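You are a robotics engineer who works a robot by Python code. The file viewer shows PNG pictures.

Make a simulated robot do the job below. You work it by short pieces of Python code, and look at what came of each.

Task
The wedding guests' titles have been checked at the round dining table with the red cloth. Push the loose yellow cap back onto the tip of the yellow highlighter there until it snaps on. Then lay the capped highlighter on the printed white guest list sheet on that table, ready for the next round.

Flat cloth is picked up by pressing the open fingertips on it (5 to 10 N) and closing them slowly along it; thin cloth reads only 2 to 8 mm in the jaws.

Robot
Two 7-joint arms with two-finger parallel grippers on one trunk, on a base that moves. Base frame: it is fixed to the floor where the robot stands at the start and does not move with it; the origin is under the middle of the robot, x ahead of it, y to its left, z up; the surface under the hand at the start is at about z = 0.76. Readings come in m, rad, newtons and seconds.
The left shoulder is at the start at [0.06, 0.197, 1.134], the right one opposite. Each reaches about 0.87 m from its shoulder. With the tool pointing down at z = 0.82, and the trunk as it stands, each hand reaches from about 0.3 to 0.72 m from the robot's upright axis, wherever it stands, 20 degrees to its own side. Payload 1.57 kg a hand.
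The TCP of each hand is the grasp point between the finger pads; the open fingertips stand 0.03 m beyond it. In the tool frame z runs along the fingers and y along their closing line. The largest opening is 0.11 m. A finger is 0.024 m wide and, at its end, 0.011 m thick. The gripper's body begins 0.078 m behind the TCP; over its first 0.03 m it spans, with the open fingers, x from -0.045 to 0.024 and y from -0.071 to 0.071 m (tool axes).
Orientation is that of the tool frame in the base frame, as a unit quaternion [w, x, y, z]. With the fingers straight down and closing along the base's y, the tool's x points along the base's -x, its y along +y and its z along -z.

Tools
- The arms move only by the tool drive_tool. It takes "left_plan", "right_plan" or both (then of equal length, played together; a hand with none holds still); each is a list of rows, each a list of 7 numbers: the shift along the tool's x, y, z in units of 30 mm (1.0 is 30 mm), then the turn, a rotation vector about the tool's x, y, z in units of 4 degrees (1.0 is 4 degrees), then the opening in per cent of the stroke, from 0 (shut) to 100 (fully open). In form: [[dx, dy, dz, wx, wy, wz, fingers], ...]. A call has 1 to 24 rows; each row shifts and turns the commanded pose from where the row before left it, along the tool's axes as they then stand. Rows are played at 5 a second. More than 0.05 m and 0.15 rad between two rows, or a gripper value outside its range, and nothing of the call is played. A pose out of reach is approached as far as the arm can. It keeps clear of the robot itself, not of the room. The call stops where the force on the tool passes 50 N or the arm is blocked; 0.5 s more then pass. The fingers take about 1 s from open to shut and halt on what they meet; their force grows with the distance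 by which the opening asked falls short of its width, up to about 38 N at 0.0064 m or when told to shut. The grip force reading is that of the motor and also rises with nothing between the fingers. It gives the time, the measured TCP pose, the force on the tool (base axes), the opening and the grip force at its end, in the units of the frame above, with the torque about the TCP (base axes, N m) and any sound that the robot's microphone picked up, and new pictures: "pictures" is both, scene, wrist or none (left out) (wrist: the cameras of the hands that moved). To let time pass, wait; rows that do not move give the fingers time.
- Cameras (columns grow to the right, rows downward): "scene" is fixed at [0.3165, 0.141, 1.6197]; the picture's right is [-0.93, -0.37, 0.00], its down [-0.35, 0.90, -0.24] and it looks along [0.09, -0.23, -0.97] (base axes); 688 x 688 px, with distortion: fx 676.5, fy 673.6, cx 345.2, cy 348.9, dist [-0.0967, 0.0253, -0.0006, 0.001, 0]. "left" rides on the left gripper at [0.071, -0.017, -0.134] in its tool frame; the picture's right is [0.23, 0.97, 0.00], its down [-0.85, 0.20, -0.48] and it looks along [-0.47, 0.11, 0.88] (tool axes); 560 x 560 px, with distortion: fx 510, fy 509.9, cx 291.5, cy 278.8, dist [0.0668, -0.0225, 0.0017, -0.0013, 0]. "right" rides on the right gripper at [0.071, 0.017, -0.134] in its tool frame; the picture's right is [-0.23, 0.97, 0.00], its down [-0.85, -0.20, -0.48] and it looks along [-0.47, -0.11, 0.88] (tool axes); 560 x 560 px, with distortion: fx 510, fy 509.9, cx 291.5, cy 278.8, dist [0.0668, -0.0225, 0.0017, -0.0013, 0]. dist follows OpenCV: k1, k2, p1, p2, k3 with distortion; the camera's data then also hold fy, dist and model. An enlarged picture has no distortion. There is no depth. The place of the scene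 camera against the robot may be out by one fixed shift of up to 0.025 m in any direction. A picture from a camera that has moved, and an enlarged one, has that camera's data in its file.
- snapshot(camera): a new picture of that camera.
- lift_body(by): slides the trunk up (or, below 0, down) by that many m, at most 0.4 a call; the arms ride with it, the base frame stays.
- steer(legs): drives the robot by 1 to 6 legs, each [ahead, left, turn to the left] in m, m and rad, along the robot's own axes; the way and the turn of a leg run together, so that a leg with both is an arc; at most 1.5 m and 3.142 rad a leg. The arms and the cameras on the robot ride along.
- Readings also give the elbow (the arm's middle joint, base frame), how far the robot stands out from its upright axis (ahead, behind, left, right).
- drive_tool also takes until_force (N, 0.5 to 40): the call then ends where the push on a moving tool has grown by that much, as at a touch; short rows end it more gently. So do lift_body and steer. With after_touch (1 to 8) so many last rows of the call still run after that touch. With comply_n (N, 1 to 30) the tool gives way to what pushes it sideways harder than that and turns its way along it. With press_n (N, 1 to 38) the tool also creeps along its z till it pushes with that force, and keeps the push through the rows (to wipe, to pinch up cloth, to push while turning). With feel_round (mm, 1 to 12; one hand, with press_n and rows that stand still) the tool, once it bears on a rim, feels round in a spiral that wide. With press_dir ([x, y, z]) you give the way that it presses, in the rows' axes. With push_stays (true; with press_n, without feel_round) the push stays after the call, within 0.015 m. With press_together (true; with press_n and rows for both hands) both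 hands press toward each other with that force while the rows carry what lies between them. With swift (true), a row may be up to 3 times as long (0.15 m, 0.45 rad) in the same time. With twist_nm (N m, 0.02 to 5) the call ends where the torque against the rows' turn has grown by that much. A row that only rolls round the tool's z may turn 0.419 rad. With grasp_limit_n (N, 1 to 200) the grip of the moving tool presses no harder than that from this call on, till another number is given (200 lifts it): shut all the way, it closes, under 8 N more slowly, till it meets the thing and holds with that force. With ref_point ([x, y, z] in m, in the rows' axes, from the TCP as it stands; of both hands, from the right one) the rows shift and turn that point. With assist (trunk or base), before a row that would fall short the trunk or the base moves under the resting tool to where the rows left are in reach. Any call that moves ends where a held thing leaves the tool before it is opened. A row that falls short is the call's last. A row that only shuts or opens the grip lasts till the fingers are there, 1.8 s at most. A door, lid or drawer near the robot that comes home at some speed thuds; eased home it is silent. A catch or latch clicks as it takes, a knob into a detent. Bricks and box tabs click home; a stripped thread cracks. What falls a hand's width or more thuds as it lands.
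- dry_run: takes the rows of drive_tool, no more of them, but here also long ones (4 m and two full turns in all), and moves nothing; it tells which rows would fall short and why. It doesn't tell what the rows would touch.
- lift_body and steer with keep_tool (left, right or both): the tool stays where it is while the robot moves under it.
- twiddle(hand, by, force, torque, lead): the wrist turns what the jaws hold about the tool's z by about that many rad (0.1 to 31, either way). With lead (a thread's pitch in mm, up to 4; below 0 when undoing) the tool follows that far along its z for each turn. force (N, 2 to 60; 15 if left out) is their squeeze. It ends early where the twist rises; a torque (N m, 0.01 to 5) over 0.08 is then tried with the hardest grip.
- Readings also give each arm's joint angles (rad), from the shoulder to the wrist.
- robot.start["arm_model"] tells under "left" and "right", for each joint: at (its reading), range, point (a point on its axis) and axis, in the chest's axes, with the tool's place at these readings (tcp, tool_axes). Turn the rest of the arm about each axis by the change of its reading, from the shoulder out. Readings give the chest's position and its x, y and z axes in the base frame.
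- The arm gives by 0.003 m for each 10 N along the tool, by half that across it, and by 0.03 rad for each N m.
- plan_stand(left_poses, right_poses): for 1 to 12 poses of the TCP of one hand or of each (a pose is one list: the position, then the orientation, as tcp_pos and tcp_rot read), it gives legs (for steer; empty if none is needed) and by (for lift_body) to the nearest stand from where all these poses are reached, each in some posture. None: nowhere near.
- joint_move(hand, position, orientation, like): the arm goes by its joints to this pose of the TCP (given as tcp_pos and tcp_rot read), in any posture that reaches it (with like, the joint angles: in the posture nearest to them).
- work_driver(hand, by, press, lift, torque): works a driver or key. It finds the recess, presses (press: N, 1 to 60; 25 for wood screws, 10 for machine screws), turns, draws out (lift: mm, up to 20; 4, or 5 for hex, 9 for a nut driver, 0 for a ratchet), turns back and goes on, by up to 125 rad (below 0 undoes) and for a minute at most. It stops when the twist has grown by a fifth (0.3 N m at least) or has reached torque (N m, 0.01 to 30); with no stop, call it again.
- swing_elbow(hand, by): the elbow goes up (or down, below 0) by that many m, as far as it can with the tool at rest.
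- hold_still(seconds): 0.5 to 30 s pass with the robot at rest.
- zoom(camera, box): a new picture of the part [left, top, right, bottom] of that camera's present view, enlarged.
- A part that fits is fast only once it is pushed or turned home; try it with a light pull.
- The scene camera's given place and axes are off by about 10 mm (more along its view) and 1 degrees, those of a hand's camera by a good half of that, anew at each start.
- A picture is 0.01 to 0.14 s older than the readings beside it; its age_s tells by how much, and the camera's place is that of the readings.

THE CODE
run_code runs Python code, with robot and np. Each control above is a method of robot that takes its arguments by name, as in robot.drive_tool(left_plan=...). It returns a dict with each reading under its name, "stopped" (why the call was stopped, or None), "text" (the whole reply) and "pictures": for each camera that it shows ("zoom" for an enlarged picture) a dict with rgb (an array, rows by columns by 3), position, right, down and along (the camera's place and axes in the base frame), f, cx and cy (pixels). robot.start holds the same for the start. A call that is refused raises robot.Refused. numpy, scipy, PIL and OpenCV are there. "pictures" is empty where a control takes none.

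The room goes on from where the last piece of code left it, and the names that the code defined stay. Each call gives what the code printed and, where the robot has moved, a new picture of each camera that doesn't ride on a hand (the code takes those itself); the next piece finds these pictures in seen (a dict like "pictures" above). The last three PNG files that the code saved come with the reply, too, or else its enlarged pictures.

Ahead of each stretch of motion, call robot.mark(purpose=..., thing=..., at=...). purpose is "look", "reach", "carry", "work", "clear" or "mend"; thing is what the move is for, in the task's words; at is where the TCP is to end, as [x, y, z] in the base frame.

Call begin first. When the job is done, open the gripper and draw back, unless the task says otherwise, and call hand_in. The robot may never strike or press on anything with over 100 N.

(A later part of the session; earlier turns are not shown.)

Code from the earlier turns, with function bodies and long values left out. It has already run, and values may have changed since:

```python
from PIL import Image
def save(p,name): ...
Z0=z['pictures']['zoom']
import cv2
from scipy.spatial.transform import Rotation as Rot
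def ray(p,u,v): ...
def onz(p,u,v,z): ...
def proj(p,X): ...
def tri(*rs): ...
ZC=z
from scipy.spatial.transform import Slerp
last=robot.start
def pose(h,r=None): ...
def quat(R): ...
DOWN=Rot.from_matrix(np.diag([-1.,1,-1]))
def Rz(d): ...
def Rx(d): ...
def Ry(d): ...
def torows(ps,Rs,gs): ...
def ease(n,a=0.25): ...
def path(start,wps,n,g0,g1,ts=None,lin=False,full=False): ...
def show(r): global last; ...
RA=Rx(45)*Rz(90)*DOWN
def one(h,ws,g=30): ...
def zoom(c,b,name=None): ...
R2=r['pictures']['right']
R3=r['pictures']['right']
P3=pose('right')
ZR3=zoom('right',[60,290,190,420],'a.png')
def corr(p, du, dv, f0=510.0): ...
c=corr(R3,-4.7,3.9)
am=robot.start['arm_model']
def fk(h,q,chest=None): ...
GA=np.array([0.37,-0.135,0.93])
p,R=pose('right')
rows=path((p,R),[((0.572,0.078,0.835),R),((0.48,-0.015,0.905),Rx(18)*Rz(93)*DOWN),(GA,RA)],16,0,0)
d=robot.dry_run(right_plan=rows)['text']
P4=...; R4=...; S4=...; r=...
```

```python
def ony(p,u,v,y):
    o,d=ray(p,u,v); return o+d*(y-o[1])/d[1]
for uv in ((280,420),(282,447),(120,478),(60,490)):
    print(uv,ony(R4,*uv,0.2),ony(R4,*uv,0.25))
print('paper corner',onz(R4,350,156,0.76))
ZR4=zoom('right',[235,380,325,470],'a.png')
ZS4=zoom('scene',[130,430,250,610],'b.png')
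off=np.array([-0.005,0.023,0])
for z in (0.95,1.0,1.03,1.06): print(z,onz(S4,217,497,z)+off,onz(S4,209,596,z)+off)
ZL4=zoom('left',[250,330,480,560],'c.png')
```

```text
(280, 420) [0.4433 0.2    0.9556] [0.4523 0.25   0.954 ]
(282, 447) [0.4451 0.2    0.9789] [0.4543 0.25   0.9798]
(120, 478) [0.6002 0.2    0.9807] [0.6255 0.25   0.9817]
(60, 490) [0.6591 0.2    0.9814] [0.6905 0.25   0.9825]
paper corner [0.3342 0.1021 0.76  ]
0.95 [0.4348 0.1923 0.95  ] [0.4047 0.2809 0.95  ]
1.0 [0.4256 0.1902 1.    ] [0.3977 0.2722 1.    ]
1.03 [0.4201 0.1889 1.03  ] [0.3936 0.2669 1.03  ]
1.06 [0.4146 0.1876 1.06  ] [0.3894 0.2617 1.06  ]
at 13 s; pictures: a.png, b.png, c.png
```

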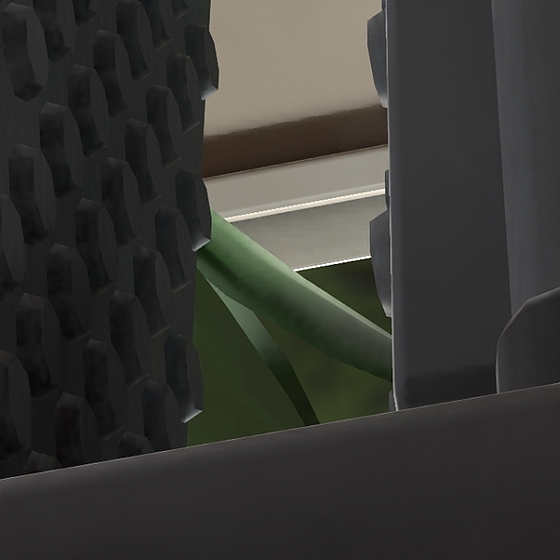

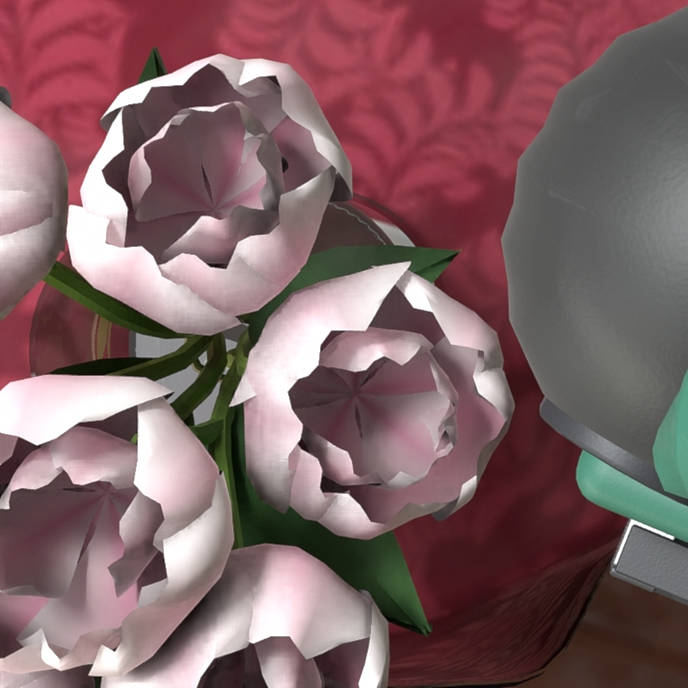

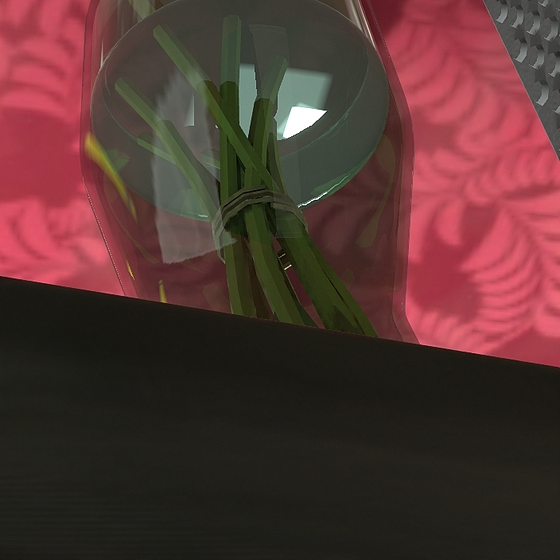

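```python
CAP=np.array([0.644,0.112,0.76])
def LO(yaw,lean): return Rz(yaw)*Ry(-lean)*DOWN
LG=LO(22,28); print(LG.as_matrix())
pg=CAP+[0,0,0.028]-LG.apply([0,0,0.016]); pre=pg-LG.apply([0,0,0.05]); print(pg,pre,'wrist',pg-LG.apply([0,0,0.243]))
robot.mark(purpose='reach',thing='yellow cap',at=pg.tolist())
rows,ps,Rs=path(pose('left'),[((0.395,0.09,0.955),LO(5,4)),((0.51,0.075,0.895),LO(15,18)),(pre,LG)],16,100,36,full=True)
for p_,R_ in list(zip(ps,Rs))[::2]: print(p_,p_-R_.apply([0,0,0.243]),p_+R_.apply([-0.045,0.06,-0.09]))
d=robot.dry_run(left_plan=rows)['text']; print(d)
if d.startswith('every'):
    r=robot.drive_tool(left_plan=rows,pictures='both'); show(r)
    L5=r['pictures']['left'];S5=r['pictures']['scene']; save(L5,'l5.png');P5=pose('left')
```

```text
[[-0.8187 -0.3746  0.4353]
 [-0.3308  0.9272  0.1759]
 [-0.4695  0.     -0.8829]]
[0.637  0.1092 0.8021] [0.6153 0.1004 0.8463] wrist [0.5313 0.0665 1.0167]
max step 0.028128386380685287 0.06066041592074509
[0.3455 0.1579 0.9831] [0.346  0.1579 1.2261] [0.3907 0.2179 1.073 ]
[0.354  0.139  0.9781] [0.3508 0.1388 1.221 ] [0.3967 0.1997 1.0687]
[0.3787 0.1008 0.964 ] [0.3668 0.0999 1.2067] [0.4154 0.1632 1.0561]
[0.4157 0.0847 0.9437] [0.3866 0.0802 1.1849] [0.4419 0.1481 1.0387]
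[0.4633 0.0775 0.9186] [0.4114 0.066  1.1558] [0.4755 0.1405 1.0166]
[0.5123 0.075  0.8939] [0.439  0.0551 1.1247] [0.5107 0.1367 0.9935]
[0.559  0.0813 0.8716] [0.4703 0.0514 1.0958] [0.5468 0.1402 0.9721]
[0.5988 0.0939 0.8535] [0.4979 0.0549 1.0711] [0.5777 0.1499 0.9542]
[0.6153 0.1004 0.8463] [0.5095 0.0577 1.0608] [0.5905 0.1551 0.9469]
every row is in reach
stopped: None t 17.2
left ('tcp_pos', [0.6146, 0.1012, 0.8477]) ('tcp_rot', [0.239, -0.186, 0.952, 0.047]) ('wrist_force', [0.4, 0.4, 0.2]) ('moment', [0.0, 0.01, 0.02]) ('opening', 0.0395) ('grasp_force', 0.0) ('elbow', [0.3002, 0.0719, 1.2948])
right ('tcp_pos', [0.3721, -0.1374, 0.9282]) ('tcp_rot', [-0.271, 0.654, -0.652, -0.271]) ('wrist_force', [0.1, 0.2, 0.0]) ('moment', [-0.01, -0.03, 0.02]) ('opening', 0.0109) ('grasp_force', 37.9) ('elbow', [0.174, -0.4323, 1.3081])
['time_s: 17.2', "left joints allow a turn about the tool's z of: [4.712, 0.0]", 'trunk travel left (down, up): [-0.629, 0.361]', 'robot x, y, heading: [0.0022, -0.0018, 0.004]', 'chest position: [0.0015, -0.0027, 1.1327]']
at 17 s; pictures: scene, l5.png
```

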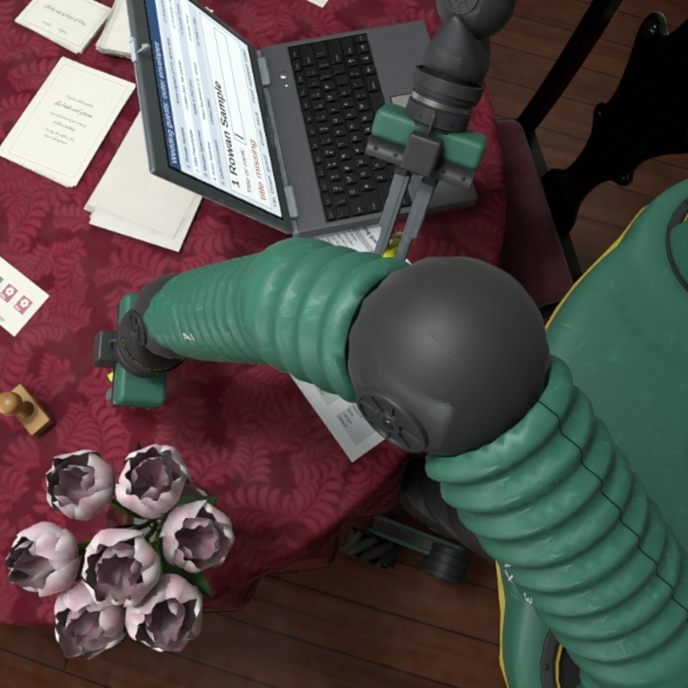

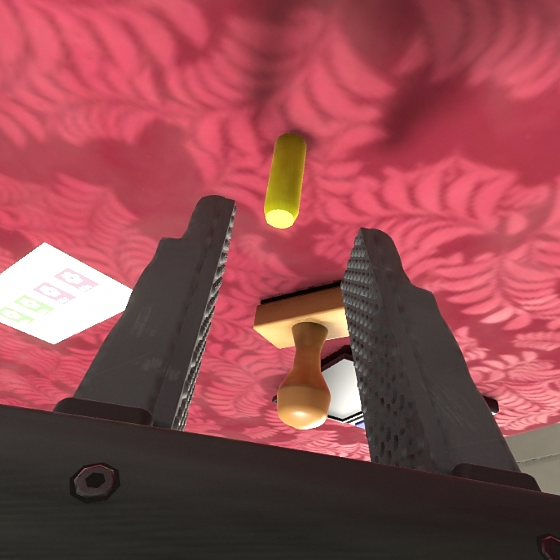

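```python
print(last['left_joint angles'],last['right_joint angles'])
ZL5=zoom('left',[190,110,390,310],'a.png')
p,R=P5
for y in (-0.0215,0.0215):
    for x in (-0.010,0.010):
        print(x,y,proj(L5,p+R.apply([x,y,0.03])),proj(ZL5,p+R.apply([x,y,0.03])))
print(onz(L5,291,141,0.76),onz(L5,280.5,219,0.802))
print(proj(ZL5,CAP),proj(ZL5,CAP+[0,0,0.042]))
```

```text
[-0.517, 0.918, -0.297, 1.655, -0.415, 0.246, 1.15] [1.244, 0.918, 1.047, 2.255, -0.037, 0.609, -1.855]
-0.01 -0.0215 [221.5333 252.267 ] [ 87.73   397.4259]
0.01 -0.0215 [231.3497 199.825 ] [115.401  250.4402]
-0.01 0.0215 [338.515  276.6911] [415.9313 465.9566]
0.01 0.0215 [354.2879 227.0316] [460.1279 326.5495]
[0.6383 0.1074 0.76  ] [0.6402 0.1091 0.802 ]
[286.7127 122.0754] [255.5938 326.1048]
at 17 s; pictures: a.png
```

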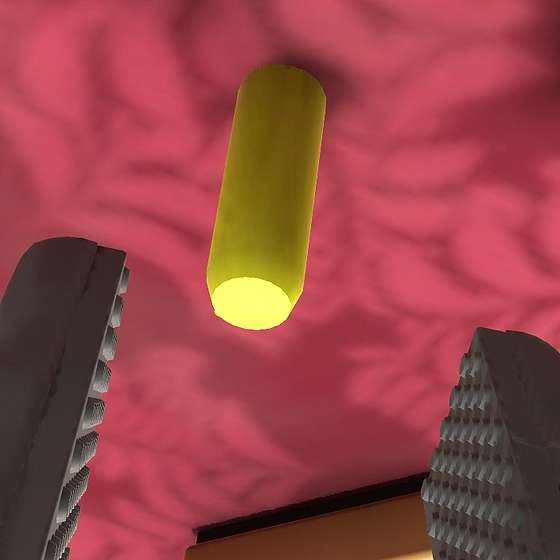

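```python
c=corr(ZL5,5,0)
b=onz(c,283,95,0.76);t=onz(c,251,303,0.802);print(b,t)
CAPL=np.array([*(0.5*(b+t))[:2],0.76])
p,R=pose('left')
pg=CAPL+[0,0,0.028]-R.apply([0,0,0.016]); print(pg,R.inv().apply(pg-p))
robot.mark(purpose='reach',thing='yellow cap',at=pg.tolist())
rows=path((p,R),[(pg,R)],6,36,36)
d=robot.dry_run(left_plan=rows)['text']; print(d)
if d.startswith('every'):
    r=robot.drive_tool(left_plan=rows,pictures='both'); show(r)
    L6=r['pictures']['left']; save(L6,'l6.png');P6=pose('left')
    ZL6=zoom('left',[190,160,390,360],'a.png')
    p,R=P6; c=corr(ZL6,5,0); m=p+R.apply([0,0,0.016])
    print(proj(c,m+[0,0,-0.028]),proj(c,m+[0,0,0.014]))
```

```text
[0.6412 0.1067 0.76  ] [0.6415 0.1073 0.802 ]
[0.6343 0.1042 0.8021] [ 0.0045 -0.0047  0.0493]
max step 0.010226707378571018 0.0
every row is in reach
stopped: None t 18.7
left ('tcp_pos', [0.6333, 0.1038, 0.8016]) ('tcp_rot', [0.237, -0.186, 0.952, 0.048]) ('wrist_force', [-0.8, 0.2, -0.3]) ('moment', [-0.01, -0.01, 0.01]) ('opening', 0.0395) ('grasp_force', 0.1) ('elbow', [0.3211, 0.0724, 1.2494])
right ('tcp_pos', [0.3721, -0.1374, 0.9282]) ('tcp_rot', [-0.271, 0.654, -0.652, -0.271]) ('wrist_force', [0.0, 0.1, 0.2]) ('moment', [0.03, 0.04, 0.0]) ('opening', 0.0109) ('grasp_force', 37.9) ('elbow', [0.174, -0.4323, 1.3081])
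['time_s: 18.7', "left joints allow a turn about the tool's z of: [4.712, -0.175]", 'trunk travel left (down, up): [-0.629, 0.361]', 'robot x, y, heading: [0.0022, -0.0018, 0.004]', 'chest position: [0.0017, -0.0028, 1.1327]']
[319.6509  74.5112] [283.312  351.5335]
at 19 s; pictures: scene, l6.png, a.png
```

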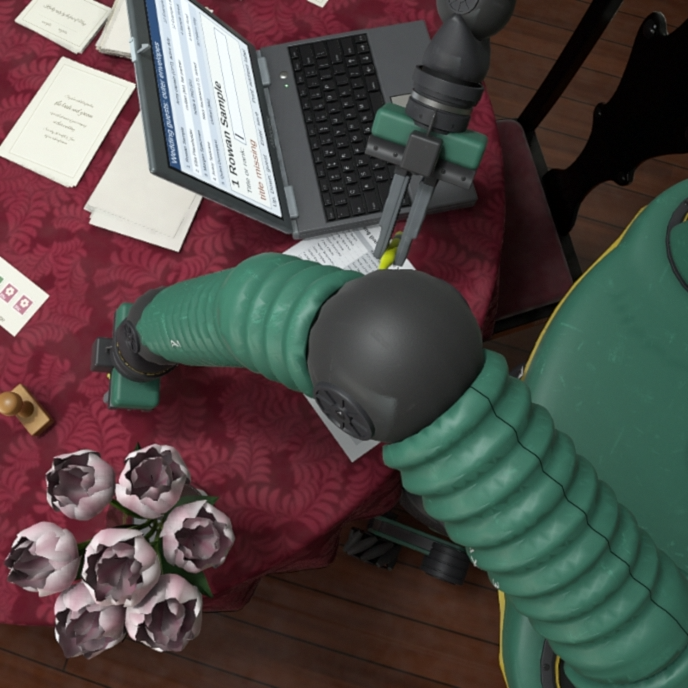

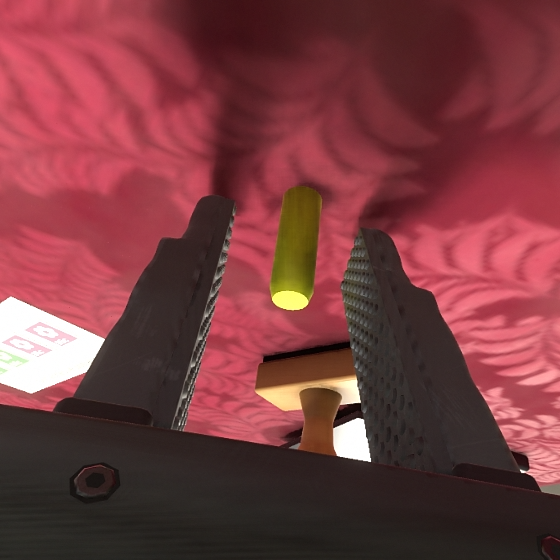

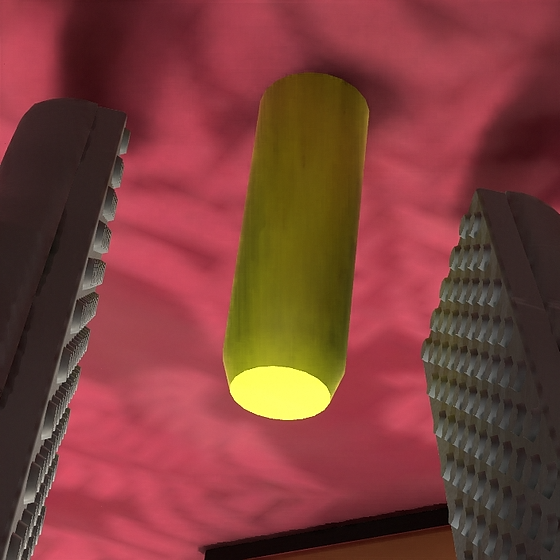

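```python
c5=corr(ZL5,5,0);c6=corr(ZL6,5,0)
print(c5['position'],c6['position'],P5[0]+P5[1].apply([0.071,-0.017,-0.134]),P6[0]+P6[1].apply([0.071,-0.017,-0.134]))
print(c5['along'],c6['along'])
print(onz(c6,314,107,0.76),onz(c6,280,392,0.802))
b,eb=tri(ray(c5,283,95),ray(c6,314,107));t,et=tri(ray(c5,251,303),ray(c6,280,392))
print(b,eb,t,et)
p,R=P6
print(R.inv().apply(b-p),R.inv().apply(t-p))
for c,w,X in ((c5,89,b),(c6,108,b),(c5,80,t),(c6,101,t)):
    print(w/c['f']*((X-c['position'])@c['along']))
print('scene top dia',130/ZC['f']*((onz(ZC,269,288,0.802)-ZC['position'])@ZC['along']))
```

```text
[0.5037 0.0393 0.9315] [0.5249 0.042  0.8869] [0.5044 0.038  0.9323] [0.5235 0.0404 0.8865]
[ 0.727   0.4051 -0.5544] [ 0.727   0.4062 -0.5537]
[0.6451 0.1092 0.76  ] [0.6469 0.1107 0.802 ]
[0.624  0.0979 0.7818] [np.float64(0.00043887671552961065), np.float64(0.00043887671552956083)] [0.6277 0.1002 0.8152] [np.float64(0.00027359432005081045), np.float64(0.0002735943200507899)]
[ 0.0188 -0.002   0.0124] [-0.0006 -0.0012 -0.015 ]
0.012064640164181586
0.011544455264962717
0.010015082467740431
0.009749591220713134
scene top dia 0.010761708265951318
at 19 s; pictures: none, as the robot has not moved
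```

```python
def intool(c,P,h):
    p,R=P; q=dict(c)
    q['position']=np.array([0.071,-0.017 if h=='left' else 0.017,-0.134])
    for k in ('right','down','along'): q[k]=R.inv().apply(c[k])
    return q
t6=corr(intool(ZL6,P6,'left'),5,0)
print(t6['right'],t6['down'],t6['along'],t6['f'])
dn=P6[1].inv().apply([0,0,-1]); print('down in tool',dn)
def onplane(c,u,v,n,k):
    o,d=ray(c,u,v); return o+d*(k-o@n)/(d@n)
B=onplane(t6,314,107,dn,P6[0][2]-0.76);T=onplane(t6,280,392,dn,P6[0][2]-0.802);print(B,T)
print('dia',108/t6['f']*((B-t6['position'])@t6['along']),101/t6['f']*((T-t6['position'])@t6['along']))
o,d=ray(t6,280,392); print('by size',o+d*(0.01076*t6['f']/101)/(d@t6['along']))
for z in (0.016,0.03): print(T+(B-T)*(z-T[2])/(B-T)[2])
```

```text
[0.2234 0.9747 0.0083] [-0.8541  0.1999 -0.4802] [-0.4697  0.1002  0.8771] 1430.7
down in tool [ 0.4694 -0.0032  0.883 ]
[ 0.0101 -0.0005  0.0418] [-0.0114  0.0002  0.0056]
dia 0.013921953109659466 0.011497482428684357
by size [-0.0061 -0.0009 -0.0034]
[-0.0052  0.      0.016 ]
[ 0.0031 -0.0003  0.03  ]
at 19 s; pictures: none, as the robot has not moved
```

```python
fw=np.array([-0.883,0,0.469])*0.003/0.03
r=robot.drive_tool(left_plan=[[*(fw*0.7),0,0,0,27],[*(fw*0.3),0,0,0,19],[0,0,0,0,0,0,13],[0,0,0,0,0,0,0]],pictures='wrist'); show(r)
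L7=r['pictures']['left']; save(L7,'l7.png');P7=pose('left')
ZL7=zoom('left',[190,160,390,360],'a.png')
```

```text
stopped: None t 20.3
left ('tcp_pos', [0.6366, 0.1066, 0.8029]) ('tcp_rot', [0.236, -0.185, 0.953, 0.048]) ('wrist_force', [0.5, -0.1, -0.4]) ('moment', [0.01, 0.02, 0.0]) ('opening', 0.0114) ('grasp_force', 38.2) ('elbow', [0.3221, 0.0752, 1.2541])
right ('tcp_pos', [0.3721, -0.1373, 0.9282]) ('tcp_rot', [-0.27, 0.655, -0.652, -0.272]) ('wrist_force', [0.0, -0.3, -0.1]) ('moment', [0.0, -0.03, -0.02]) ('opening', 0.0109) ('grasp_force', 38.1) ('elbow', [0.174, -0.4323, 1.3081])
['time_s: 20.3', "left joints allow a turn about the tool's z of: [4.712, -0.175]", 'trunk travel left (down, up): [-0.629, 0.361]', 'robot x, y, heading: [0.0022, -0.0018, 0.004]', 'chest position: [0.0017, -0.0026, 1.1327]']
at 20 s; pictures: scene, l7.png, a.png
```

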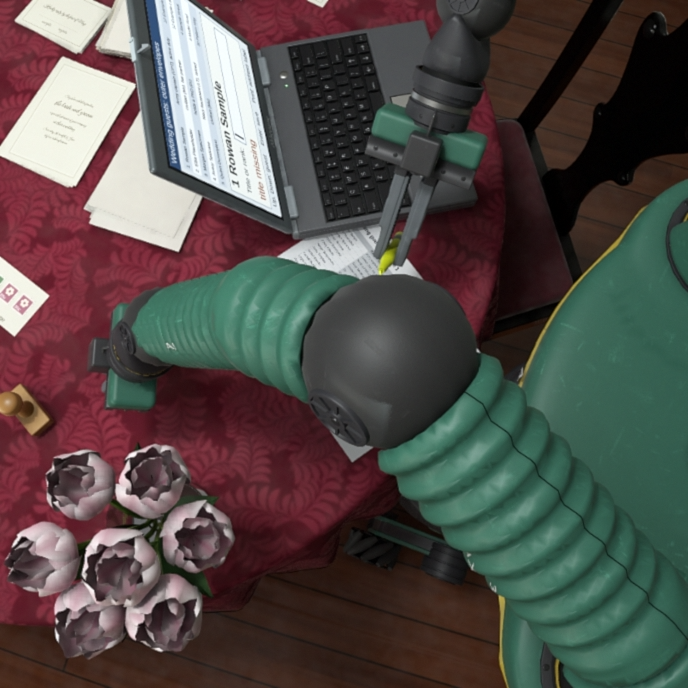

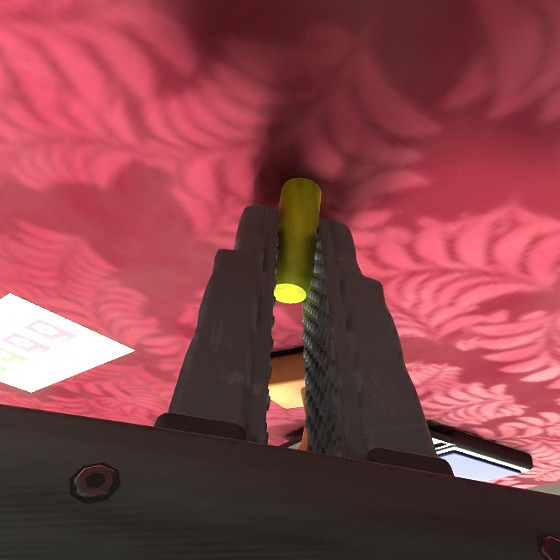

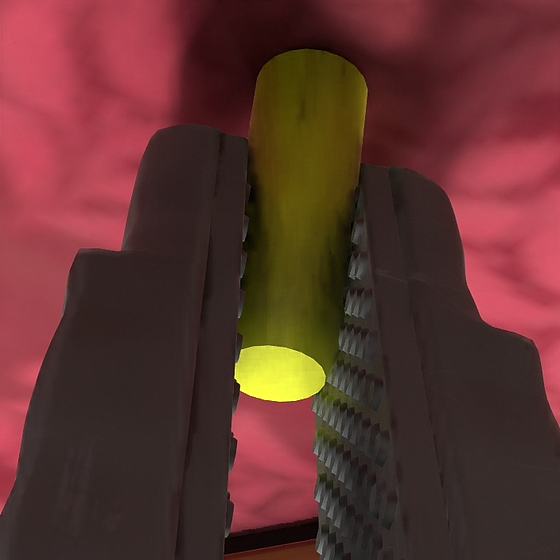

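```python
t7=corr(intool(ZL7,P7,'left'),5,0)
dn=P7[1].inv().apply([0,0,-1]); zc=0.8023
B=onplane(t7,312,85,dn,zc-0.76);T=onplane(t7,277,373,dn,zc-0.802);print(B,T,dn,(B-T)/np.linalg.norm(B-T))
MOUTH=np.array([0.0135,-0.0013,0.040]); AX=np.array([0.468,-0.012,0.883]);AX/=np.linalg.norm(AX)
TIP=np.array([-0.059,-0.002,0.024])
pr,Rr=pose('right'); u=Rr.apply([-1,0,0]); tip=pr+Rr.apply(TIP); print(tip,u)
def joinR(phi):
    w=np.cross([1,0,0],u); w/=np.linalg.norm(w); ex=np.cross(u,w)
    lean=-ex*np.cos(np.radians(phi))+w*np.sin(np.radians(phi))
    lt=np.array([1.,0,0])-AX*AX[0]; lt/=np.linalg.norm(lt)
    return Rot.align_vectors([-u,lean],[AX,lt])[0]
for phi in (20,30,40,50):
    Rj=joinR(phi); pj=tip+u*0.010+[0.012,0,0]-Rj.apply(MOUTH)
    print(phi,pj,'wrist',pj-Rj.apply([0,0,0.243]),'cam',pj+Rj.apply([0.071,-0.017,-0.134]))
    p,R=pose('left'); Rm=Slerp([0,1],Rot.concatenate([R,Rj]))(0.6)
    rows=path((p,R),[((0.622,0.097,0.85),R),((0.49,0.015,0.96),Rm),(pj,Rj)],17,0,0)
    print(robot.dry_run(left_plan=rows+torows([pj,pj-[0.012,0,0],pj-[0.012,0,0]-0.045*u],[Rj]*3,[0]*3))['text'])
t4=corr(R4,-4.7,3.9)
for dx in (0,0.008,0.012,0.016,0.02):
    print(dx,proj(t4,P4[0]+P4[1].apply(TIP)+u*0.01+[dx,0,0]))
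```

```text
[ 0.0133 -0.0024  0.0408] [-0.0085 -0.0014  0.0048] [ 0.4674 -0.0042  0.8841] [ 0.5168 -0.0227  0.8558]
[ 0.3738 -0.0786  0.953 ] [-0.0028  0.7065  0.7077]
20 [ 0.379  -0.0433  0.9907] wrist [0.2726 0.0785 1.1721] cam [ 0.2674 -0.0263  1.0934]
max step 0.029287745748544588 0.0667632264518131
left hand would fall short: row 18 (row 18: joint 4 at its end (1 is at the shoulder); short by 0.013 m and 0.0 rad; another posture of the arm reaches the last pose; with assist the robot looks for a place from which the rows are in reach)
30 [ 0.3794 -0.0441  0.9915] wrist [0.2819 0.0651 1.1854] cam [ 0.28   -0.0401  1.1072]
max step 0.02929295082989685 0.06789708599959184
every row is in reach
40 [ 0.38   -0.0448  0.9922] wrist [0.2943 0.0532 1.1975] cam [ 0.2958 -0.0522  1.1193]
max step 0.02928301517674234 0.07200812470697576
every row is in reach
50 [ 0.3807 -0.0455  0.9929] wrist [0.3095 0.0429 1.2078] cam [ 0.3143 -0.0621  1.1293]
max step 0.029258054524304147 0.07861944780280729
every row is in reach
0 [323.3007 402.67  ]
0.008 [303.8354 406.1868]
0.012 [294.1555 407.9457]
0.016 [284.5088 409.7051]
0.02 [274.8937 411.4652]
at 20 s; pictures: scene
```

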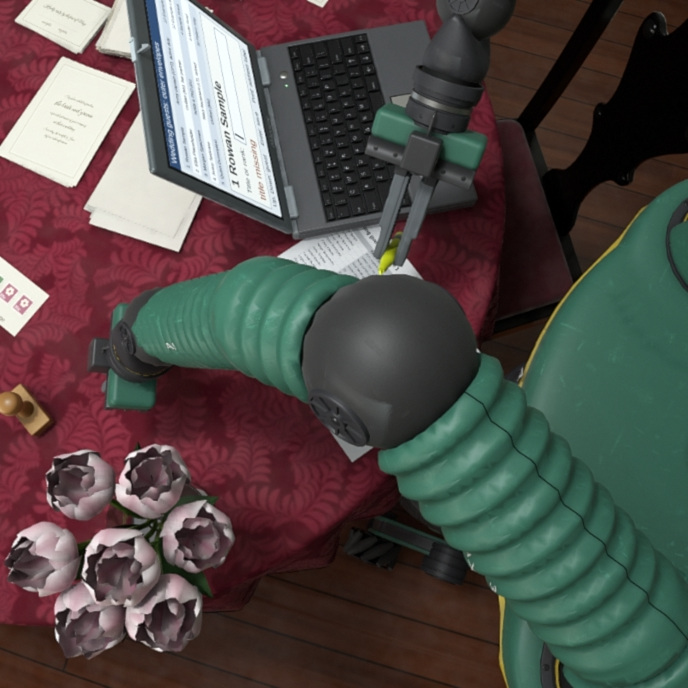

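```python
Rj=joinR(38); pj=tip+u*0.010+[0.016,0,0]-Rj.apply(MOUTH)
p,R=pose('left'); Rm=Slerp([0,1],Rot.concatenate([R,Rj]))(0.6)
rows=path((p,R),[((0.622,0.097,0.85),R),((0.49,0.015,0.965),Rm),(pj,Rj)],18,0,0)
robot.mark(purpose='carry',thing='yellow cap',at=pj.tolist())
d=robot.dry_run(left_plan=rows)['text']; print(d,pj,quat(Rj))
def look(n):
    out={}
    for c in ('left','right','scene'): out[c]=robot.snapshot(camera=c)['pictures'][c]
    out['PL']=pose('left');out['PR']=pose('right')
    return out
if d.startswith('every'):
    r=robot.drive_tool(left_plan=rows); show(r); print(r['left_joint angles'])
    V8=look(8); Image.fromarray(np.hstack([V8['left']['rgb'],V8['right']['rgb']])).save('lr.png')
    V8['zl']=zoom('left',[180,40,460,320],'a.png'); V8['zr']=zoom('right',[225,340,345,460],'b.png')
```

```text
max step 0.0274851444416679 0.06792836235604367
every row is in reach [ 0.3839 -0.0447  0.9921] [np.float64(0.08857465833859605), np.float64(-0.3803703490022116), np.float64(0.8793149970073788), np.float64(-0.2725400219014635)]
stopped: None t 24.3
left ('tcp_pos', [0.3845, -0.0447, 0.9904]) ('tcp_rot', [0.09, -0.38, 0.879, -0.273]) ('wrist_force', [-0.5, 0.4, 0.0]) ('moment', [0.01, -0.02, 0.03]) ('opening', 0.0114) ('grasp_force', 38.0) ('elbow', [0.151, 0.198, 1.4313])
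right ('tcp_pos', [0.372, -0.1374, 0.9282]) ('tcp_rot', [-0.271, 0.654, -0.652, -0.271]) ('wrist_force', [-0.4, 0.2, 0.2]) ('moment', [0.02, -0.01, 0.0]) ('opening', 0.0109) ('grasp_force', 37.9) ('elbow', [0.1701, -0.4304, 1.3085])
['time_s: 24.3', "left joints allow a turn about the tool's z of: [6.283, -4.538]", 'trunk travel left (down, up): [-0.629, 0.361]', 'robot x, y, heading: [0.0022, -0.0018, 0.004]', 'chest position: [0.0024, -0.001, 1.1319]']
[0.33, 0.209, 0.92, 2.442, 0.396, 0.014, 0.953]
at 24 s; pictures: scene, lr.png, a.png, b.png
```

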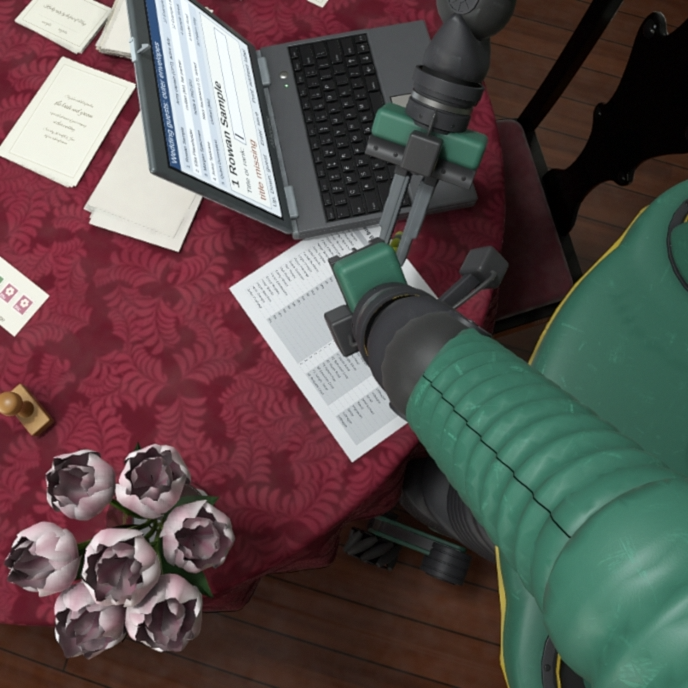

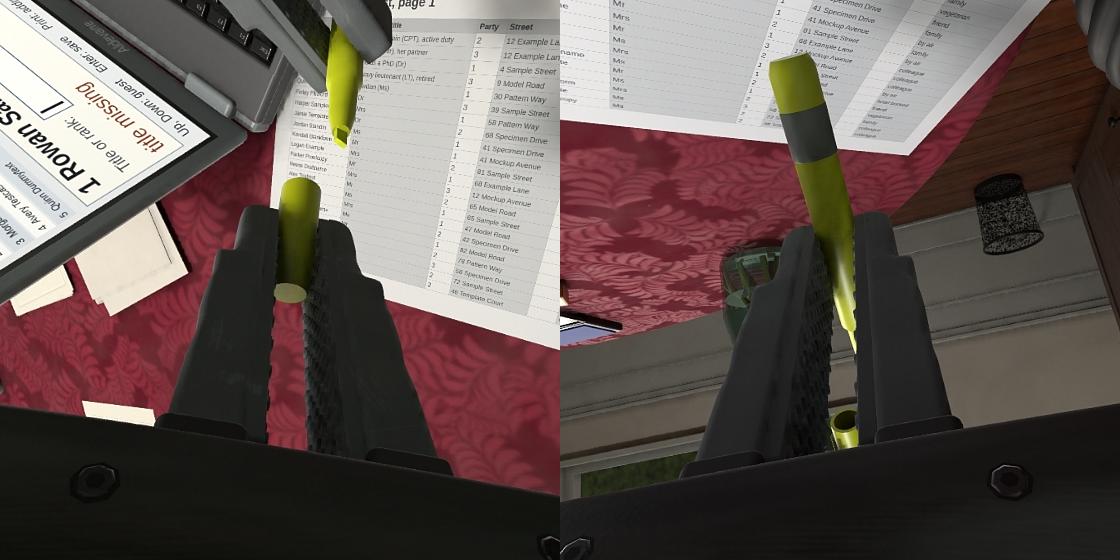

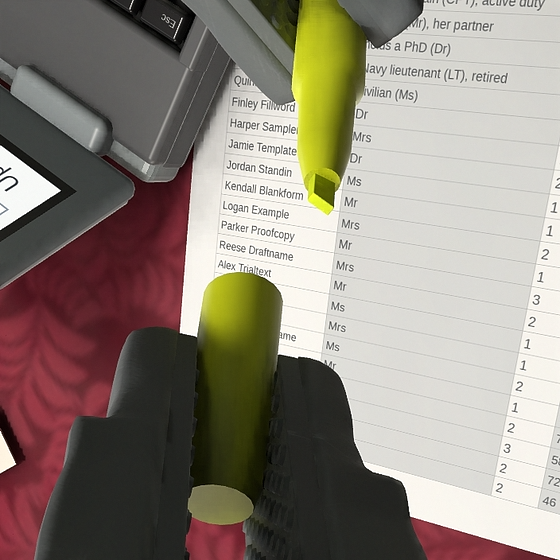

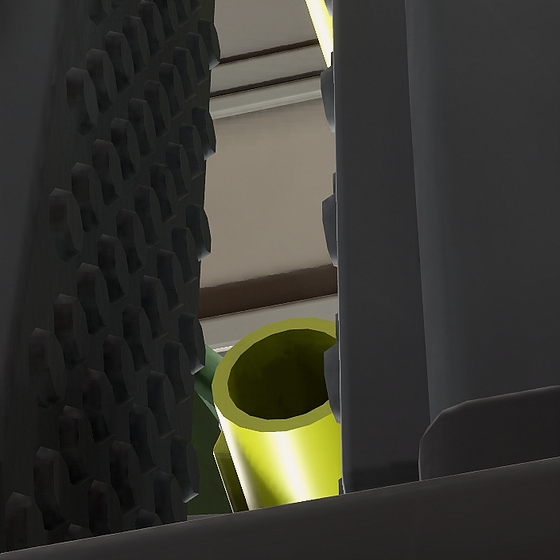

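```python
V8['zl2']=zoom('left',[260,100,380,220],'a.png')
V8['zr2']=zoom('right',[240,280,340,380])
def crop(p,b,s):
    return np.array(Image.fromarray(p['rgb']).crop(b).resize(((b[2]-b[0])*s,(b[3]-b[1])*s),Image.BICUBIC))
Image.fromarray(np.hstack([crop(R2,(260,290,350,400),6),crop(R3,(260,290,350,400),6)])).save('b.png')
# profile of the pen from the first scene zoom
for nm,a,b_ in (('tail',(536,90),(573,99)),('shoulder',(398,446),(455,463)),('neck0',(401,455),(446,468)),('neck1',(378,527),(418,541)),('cone end',(373,558),(399,567)),('tip',(370,584),(386,590))):
    A=onz(Z0,*a,0.7668);Bq=onz(Z0,*b_,0.7668); print(nm,(A+Bq)/2,np.linalg.norm(A-Bq))
```

```text
tail [0.5957 0.0015 0.7668] 0.009079278537358508
shoulder [0.5871 0.09   0.7668] 0.013895048718322827
neck0 [0.5871 0.0918 0.7668] 0.010931372901270145
neck1 [0.5854 0.109  0.7668] 0.009875321310388504
cone end [0.5851 0.1159 0.7668] 0.006398206436751338
tip [0.5844 0.1217 0.7668] 0.0039727734471522265
at 24 s; pictures: a.png, b.png
```

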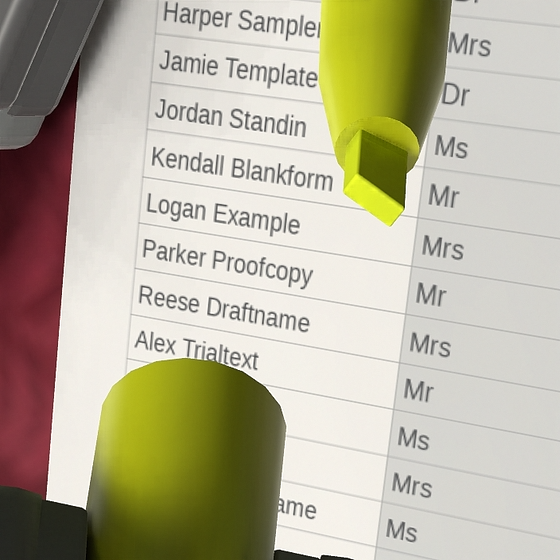

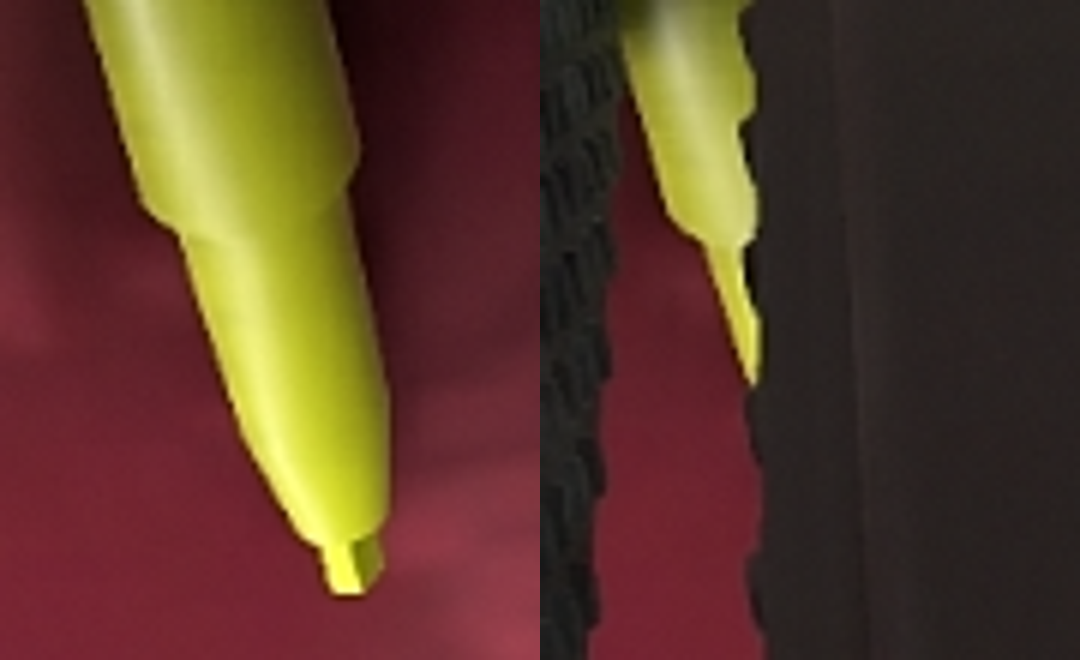

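```python
cl=corr(V8['zl2'],5,0); cl1=corr(V8['zl'],5,0); cr=corr(V8['zr'],-4.7,3.9); cr0=corr(V8['right'],-4.7,3.9)
M,eM=tri(ray(cl,194,413),ray(cr,284,376)); C,eC=tri(ray(cl,377,147),ray(cr0,314.3,378.5))
Sh,eS=tri(ray(cl1,329,78),ray(cr0,298.9,321))
print('mouth',M,eM,'cone',C,eC,'sh',Sh,eS)
pl,Rl=V8['PL'];pr,Rr=V8['PR']
print('model mouth',pl+Rl.apply(MOUTH),'model cone',pr+Rr.apply([-0.053,-0.0028,0.024]))
print('in right tool',Rr.inv().apply(M-pr),Rr.inv().apply(C-pr),Rr.inv().apply(Sh-pr))
print('in left tool',Rl.inv().apply(M-pl),Rl.inv().apply(C-pl))
print('M-C in right tool',Rr.inv().apply(M-C))
print('cap dia L',187/cl['f']*((M-cl['position'])@cl['along']),' R',146/cr['f']*((M-cr['position'])@cr['along']),'inner',113/cr['f']*((M-cr['position'])@cr['along']))
u=Rr.apply([-1,0,0]); a=Rl.apply(AX); print(u,a)
# axis planes
def nrm(c,p1,p2):
    n=np.cross(ray(c,*p1)[1],ray(c,*p2)[1]); return n/np.linalg.norm(n)
n1=nrm(cl1,(243,296),(220,504)); print('cap axis off left-cam plane deg',np.degrees(n1@a),np.degrees(n1@u))
n2=nrm(cl1,(329,78),(322,183)); print('pen axis off left-cam plane',np.degrees(n2@u))
n3=nrm(cr0,(230,60),(314.3,378.5)); print('pen axis off right-cam plane',np.degrees(n3@u))
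def overlay(c,cyls,name=None):
    im=c['rgb'].copy()
    for X,ax,rad in cyls:
        e1=np.cross(ax,[1,0.1,0]);e1/=np.linalg.norm(e1);e2=np.cross(ax,e1)
        pts=np.array([proj(c,X+rad*(e1*np.cos(t)+e2*np.sin(t))) for t in np.linspace(0,2*np.pi,50)])
        cv2.polylines(im,[np.round(pts*16).astype(np.int32)],True,(255,0,0),1,cv2.LINE_AA,4)
    return im
cy=[(M,a,0.007),(M-a*0.01,a,0.007),(M-a*0.042,a,0.0056),(C,u,0.0033),(C-u*0.007,u,0.005),(C-u*0.026,u,0.0069)]
Image.fromarray(np.hstack([overlay(cl1,cy),overlay(cr,cy)])).save('a.png')
```

```text
mouth [ 0.3882 -0.0722  0.9629] [np.float64(0.0008810809103370579), np.float64(0.0008810809103368895)] cone [ 0.3726 -0.0853  0.95  ] [np.float64(0.0010132057324294035), np.float64(0.001013205732429243)] sh [ 0.3723 -0.1054  0.9312] [np.float64(0.0013160241831856863), np.float64(0.0013160241831855547)]
model mouth [ 0.3906 -0.0716  0.9584] model cone [ 0.3746 -0.083   0.9488]
in right tool [-0.0705 -0.0164  0.0217] [-0.0522 -0.0007  0.0215] [-0.0247 -0.0004  0.0205]
in left tool [ 0.0158 -0.0026  0.0356] [0.0354 0.0067 0.046 ]
M-C in right tool [-0.0183 -0.0156  0.0002]
cap dia L 0.01388260129164353  R 0.012627979799194531 inner 0.009773710392527274
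[-0.0026  0.7061  0.7081] [ 0.0052 -0.7064 -0.7078]
cap axis off left-cam plane deg -0.4516519717558222 0.5749284308753903
pen axis off left-cam plane 0.1976410369743726
pen axis off right-cam plane 0.019881319253941883
at 24 s; pictures: a.png
```

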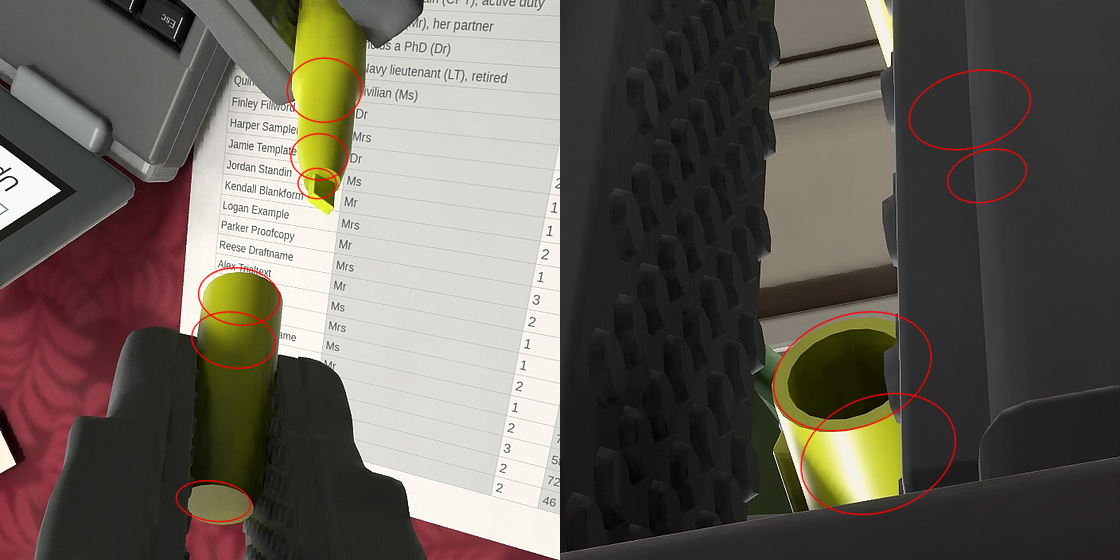

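```python
M,eM=tri(ray(cl,194,413),ray(cr,290,375)); print(Rr.inv().apply(M-C),eM)
mv=(C+u*0.0115)-M; print(mv)
pl,Rl=pose('left')
robot.mark(purpose='carry',thing='yellow cap',at=(pl+mv).tolist())
rows=path((pl,Rl),[(pl+mv,Rl)],4,0,0)
r=robot.drive_tool(left_plan=rows); show(r); print(r['left_joint angles'], pose('left')[0]-pl)
V9=look(9); V9['zl2']=zoom('left',[245,110,365,230],'a.png');V9['zl']=zoom('left',[180,40,460,320],'b.png'); V9['zr']=zoom('right',[225,340,345,460],'c.png')
pl9,Rl9=V9['PL']
c9=corr(V9['zl2'],5,0)
# where the cap's axis goes in this picture
tl=corr(intool(V8['zl2'],V8['PL'],'left'),5,0); o,d=ray(tl,194,413); Mt=o+d*np.linalg.norm(M-cl['position']); print(Mt)
t9=corr(intool(V9['zl2'],V9['PL'],'left'),5,0)
ut=Rl9.inv().apply(-u)
for s in (0,0.006,0.0115,0.02,0.0375): print(s,proj(t9,Mt+ut*s))
```

```text
[-0.0184 -0.0153  0.0002] [np.float64(0.0006573494816161064), np.float64(0.0006573494816161504)]
[-0.0153 -0.005  -0.0048]
max step 0.005253902212163978 0.0
stopped: None t 25.6
left ('tcp_pos', [0.3684, -0.0493, 0.9864]) ('tcp_rot', [0.09, -0.38, 0.879, -0.273]) ('wrist_force', [-0.5, -0.6, 0.0]) ('moment', [-0.03, 0.0, 0.02]) ('opening', 0.0114) ('grasp_force', 38.0) ('elbow', [0.1492, 0.1965, 1.4347])
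right ('tcp_pos', [0.3722, -0.1373, 0.9282]) ('tcp_rot', [-0.27, 0.655, -0.652, -0.272]) ('wrist_force', [-0.5, -0.8, 0.2]) ('moment', [0.02, 0.03, -0.01]) ('opening', 0.0109) ('grasp_force', 38.3) ('elbow', [0.1701, -0.4304, 1.3085])
['time_s: 25.6', "left joints allow a turn about the tool's z of: [5.76, -3.142]", 'trunk travel left (down, up): [-0.629, 0.361]', 'robot x, y, heading: [0.0022, -0.0018, 0.004]', 'chest position: [0.0025, -0.0009, 1.1319]']
[0.291, 0.199, 0.925, 2.48, 0.417, -0.028, 0.974] [-0.0161 -0.0046 -0.004 ]
[ 0.0158 -0.0018  0.036 ]
0 [266.8337 369.7739]
0.006 [273.9542 311.8987]
0.0115 [280.2537 260.6972]
0.02 [289.5861 184.8439]
0.0375 [307.3954  40.0922]
at 26 s; pictures: scene, a.png, b.png, c.png
```

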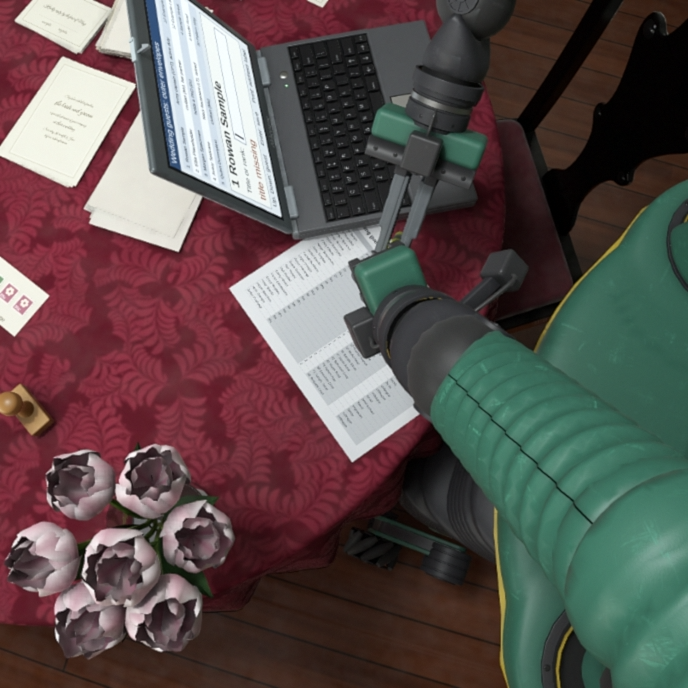

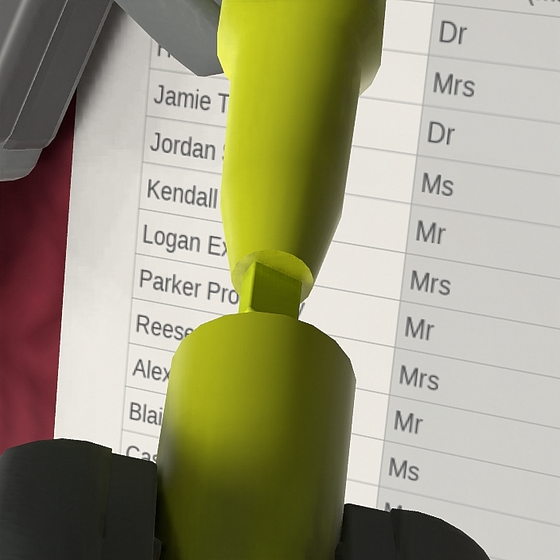

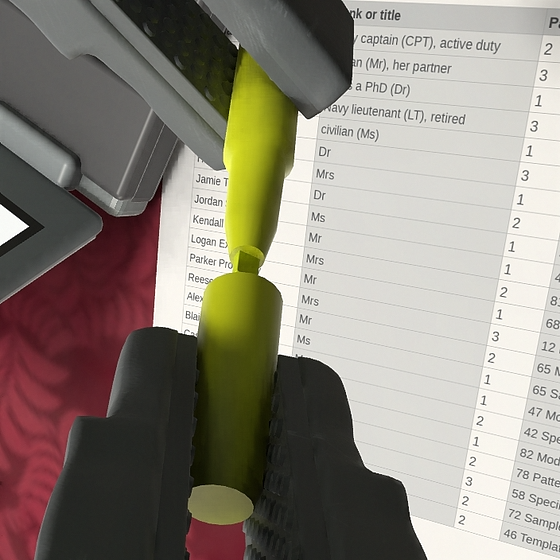

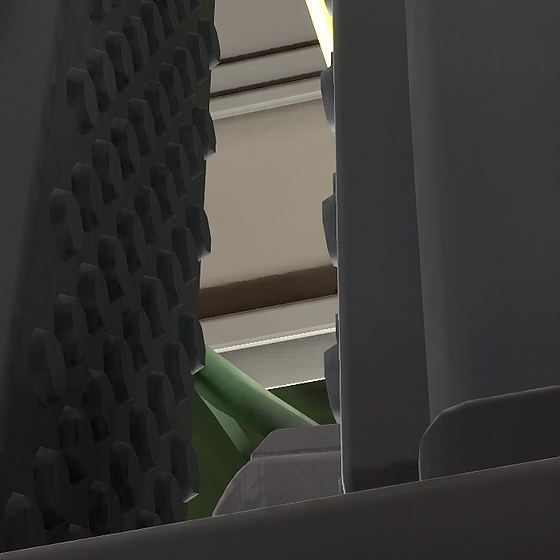

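```python
pl,Rl=pose('left'); ut=Rl.inv().apply(-u); lt=np.array([1.,0,0])-ut*ut[0]; lt/=np.linalg.norm(lt)
robot.mark(purpose='work',thing='yellow cap',at=(pl-u*0.0375).tolist())
def row(v,g=0): return [float(x) for x in np.array(v)/0.03]+[0,0,0,g]
rows=[row(ut*0.004-lt*0.0008+np.array([0,-0.0003,0]))]+[row(ut*0.003)]*8+[row(ut*0.002)]*6
r=robot.drive_tool(left_plan=rows,until_force=6); show(r)
def rel():
    pl,Rl=pose('left');pr,Rr=pose('right')
    d0=V9['PR'][1].inv().apply(V9['PL'][0]+V9['PL'][1].apply(Mt)-V9['PR'][0])
    print('mouth travel in right tool',Rr.inv().apply(pl+Rl.apply(Mt)-pr)-d0,'FL in right tool',Rr.inv().apply(last['left_wrist_force']),'FR',Rr.inv().apply(last['right_wrist_force']))
rel()
V10=look(10); V10['zl2']=zoom('left',[245,110,365,230],'a.png');V10['zl']=zoom('left',[180,40,460,320],'b.png'); save(V10['right'],'c.png')
```

```text
stopped: stopped in row 15 (left hand): the force on the tool changed by as much as was asked; the commanded pose now lies on the row's line, as far along as the tool got t 29.2
left ('tcp_pos', [0.3695, -0.0734, 0.9609]) ('tcp_rot', [0.09, -0.38, 0.879, -0.273]) ('wrist_force', [-0.4, 0.8, -0.6]) ('moment', [-0.01, 0.0, 0.01]) ('opening', 0.0114) ('grasp_force', 37.8) ('elbow', [0.1783, 0.1685, 1.4237])
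right ('tcp_pos', [0.3717, -0.1391, 0.9271]) ('tcp_rot', [-0.269, 0.655, -0.653, -0.27]) ('wrist_force', [0.4, -1.0, 0.0]) ('moment', [-0.01, 0.01, -0.01]) ('opening', 0.0109) ('grasp_force', 37.8) ('elbow', [0.1699, -0.4294, 1.308])
['time_s: 29.2', "left joints allow a turn about the tool's z of: [2.793, -3.142]", 'trunk travel left (down, up): [-0.628, 0.362]', 'robot x, y, heading: [0.0022, -0.0018, 0.004]', 'chest position: [0.0025, -0.001, 1.1319]', "stopped in row 15 (left hand): the force on the tool changed by as much as was asked; the commanded pose now lies on the row's line, as far along as the tool got"]
mouth travel in right tool [ 0.0329 -0.0014  0.0013] FL in right tool [-0.1459  0.3973  0.9904] FR [ 0.7105 -0.3968 -0.7055]
at 29 s; pictures: scene, a.png, b.png, c.png
```

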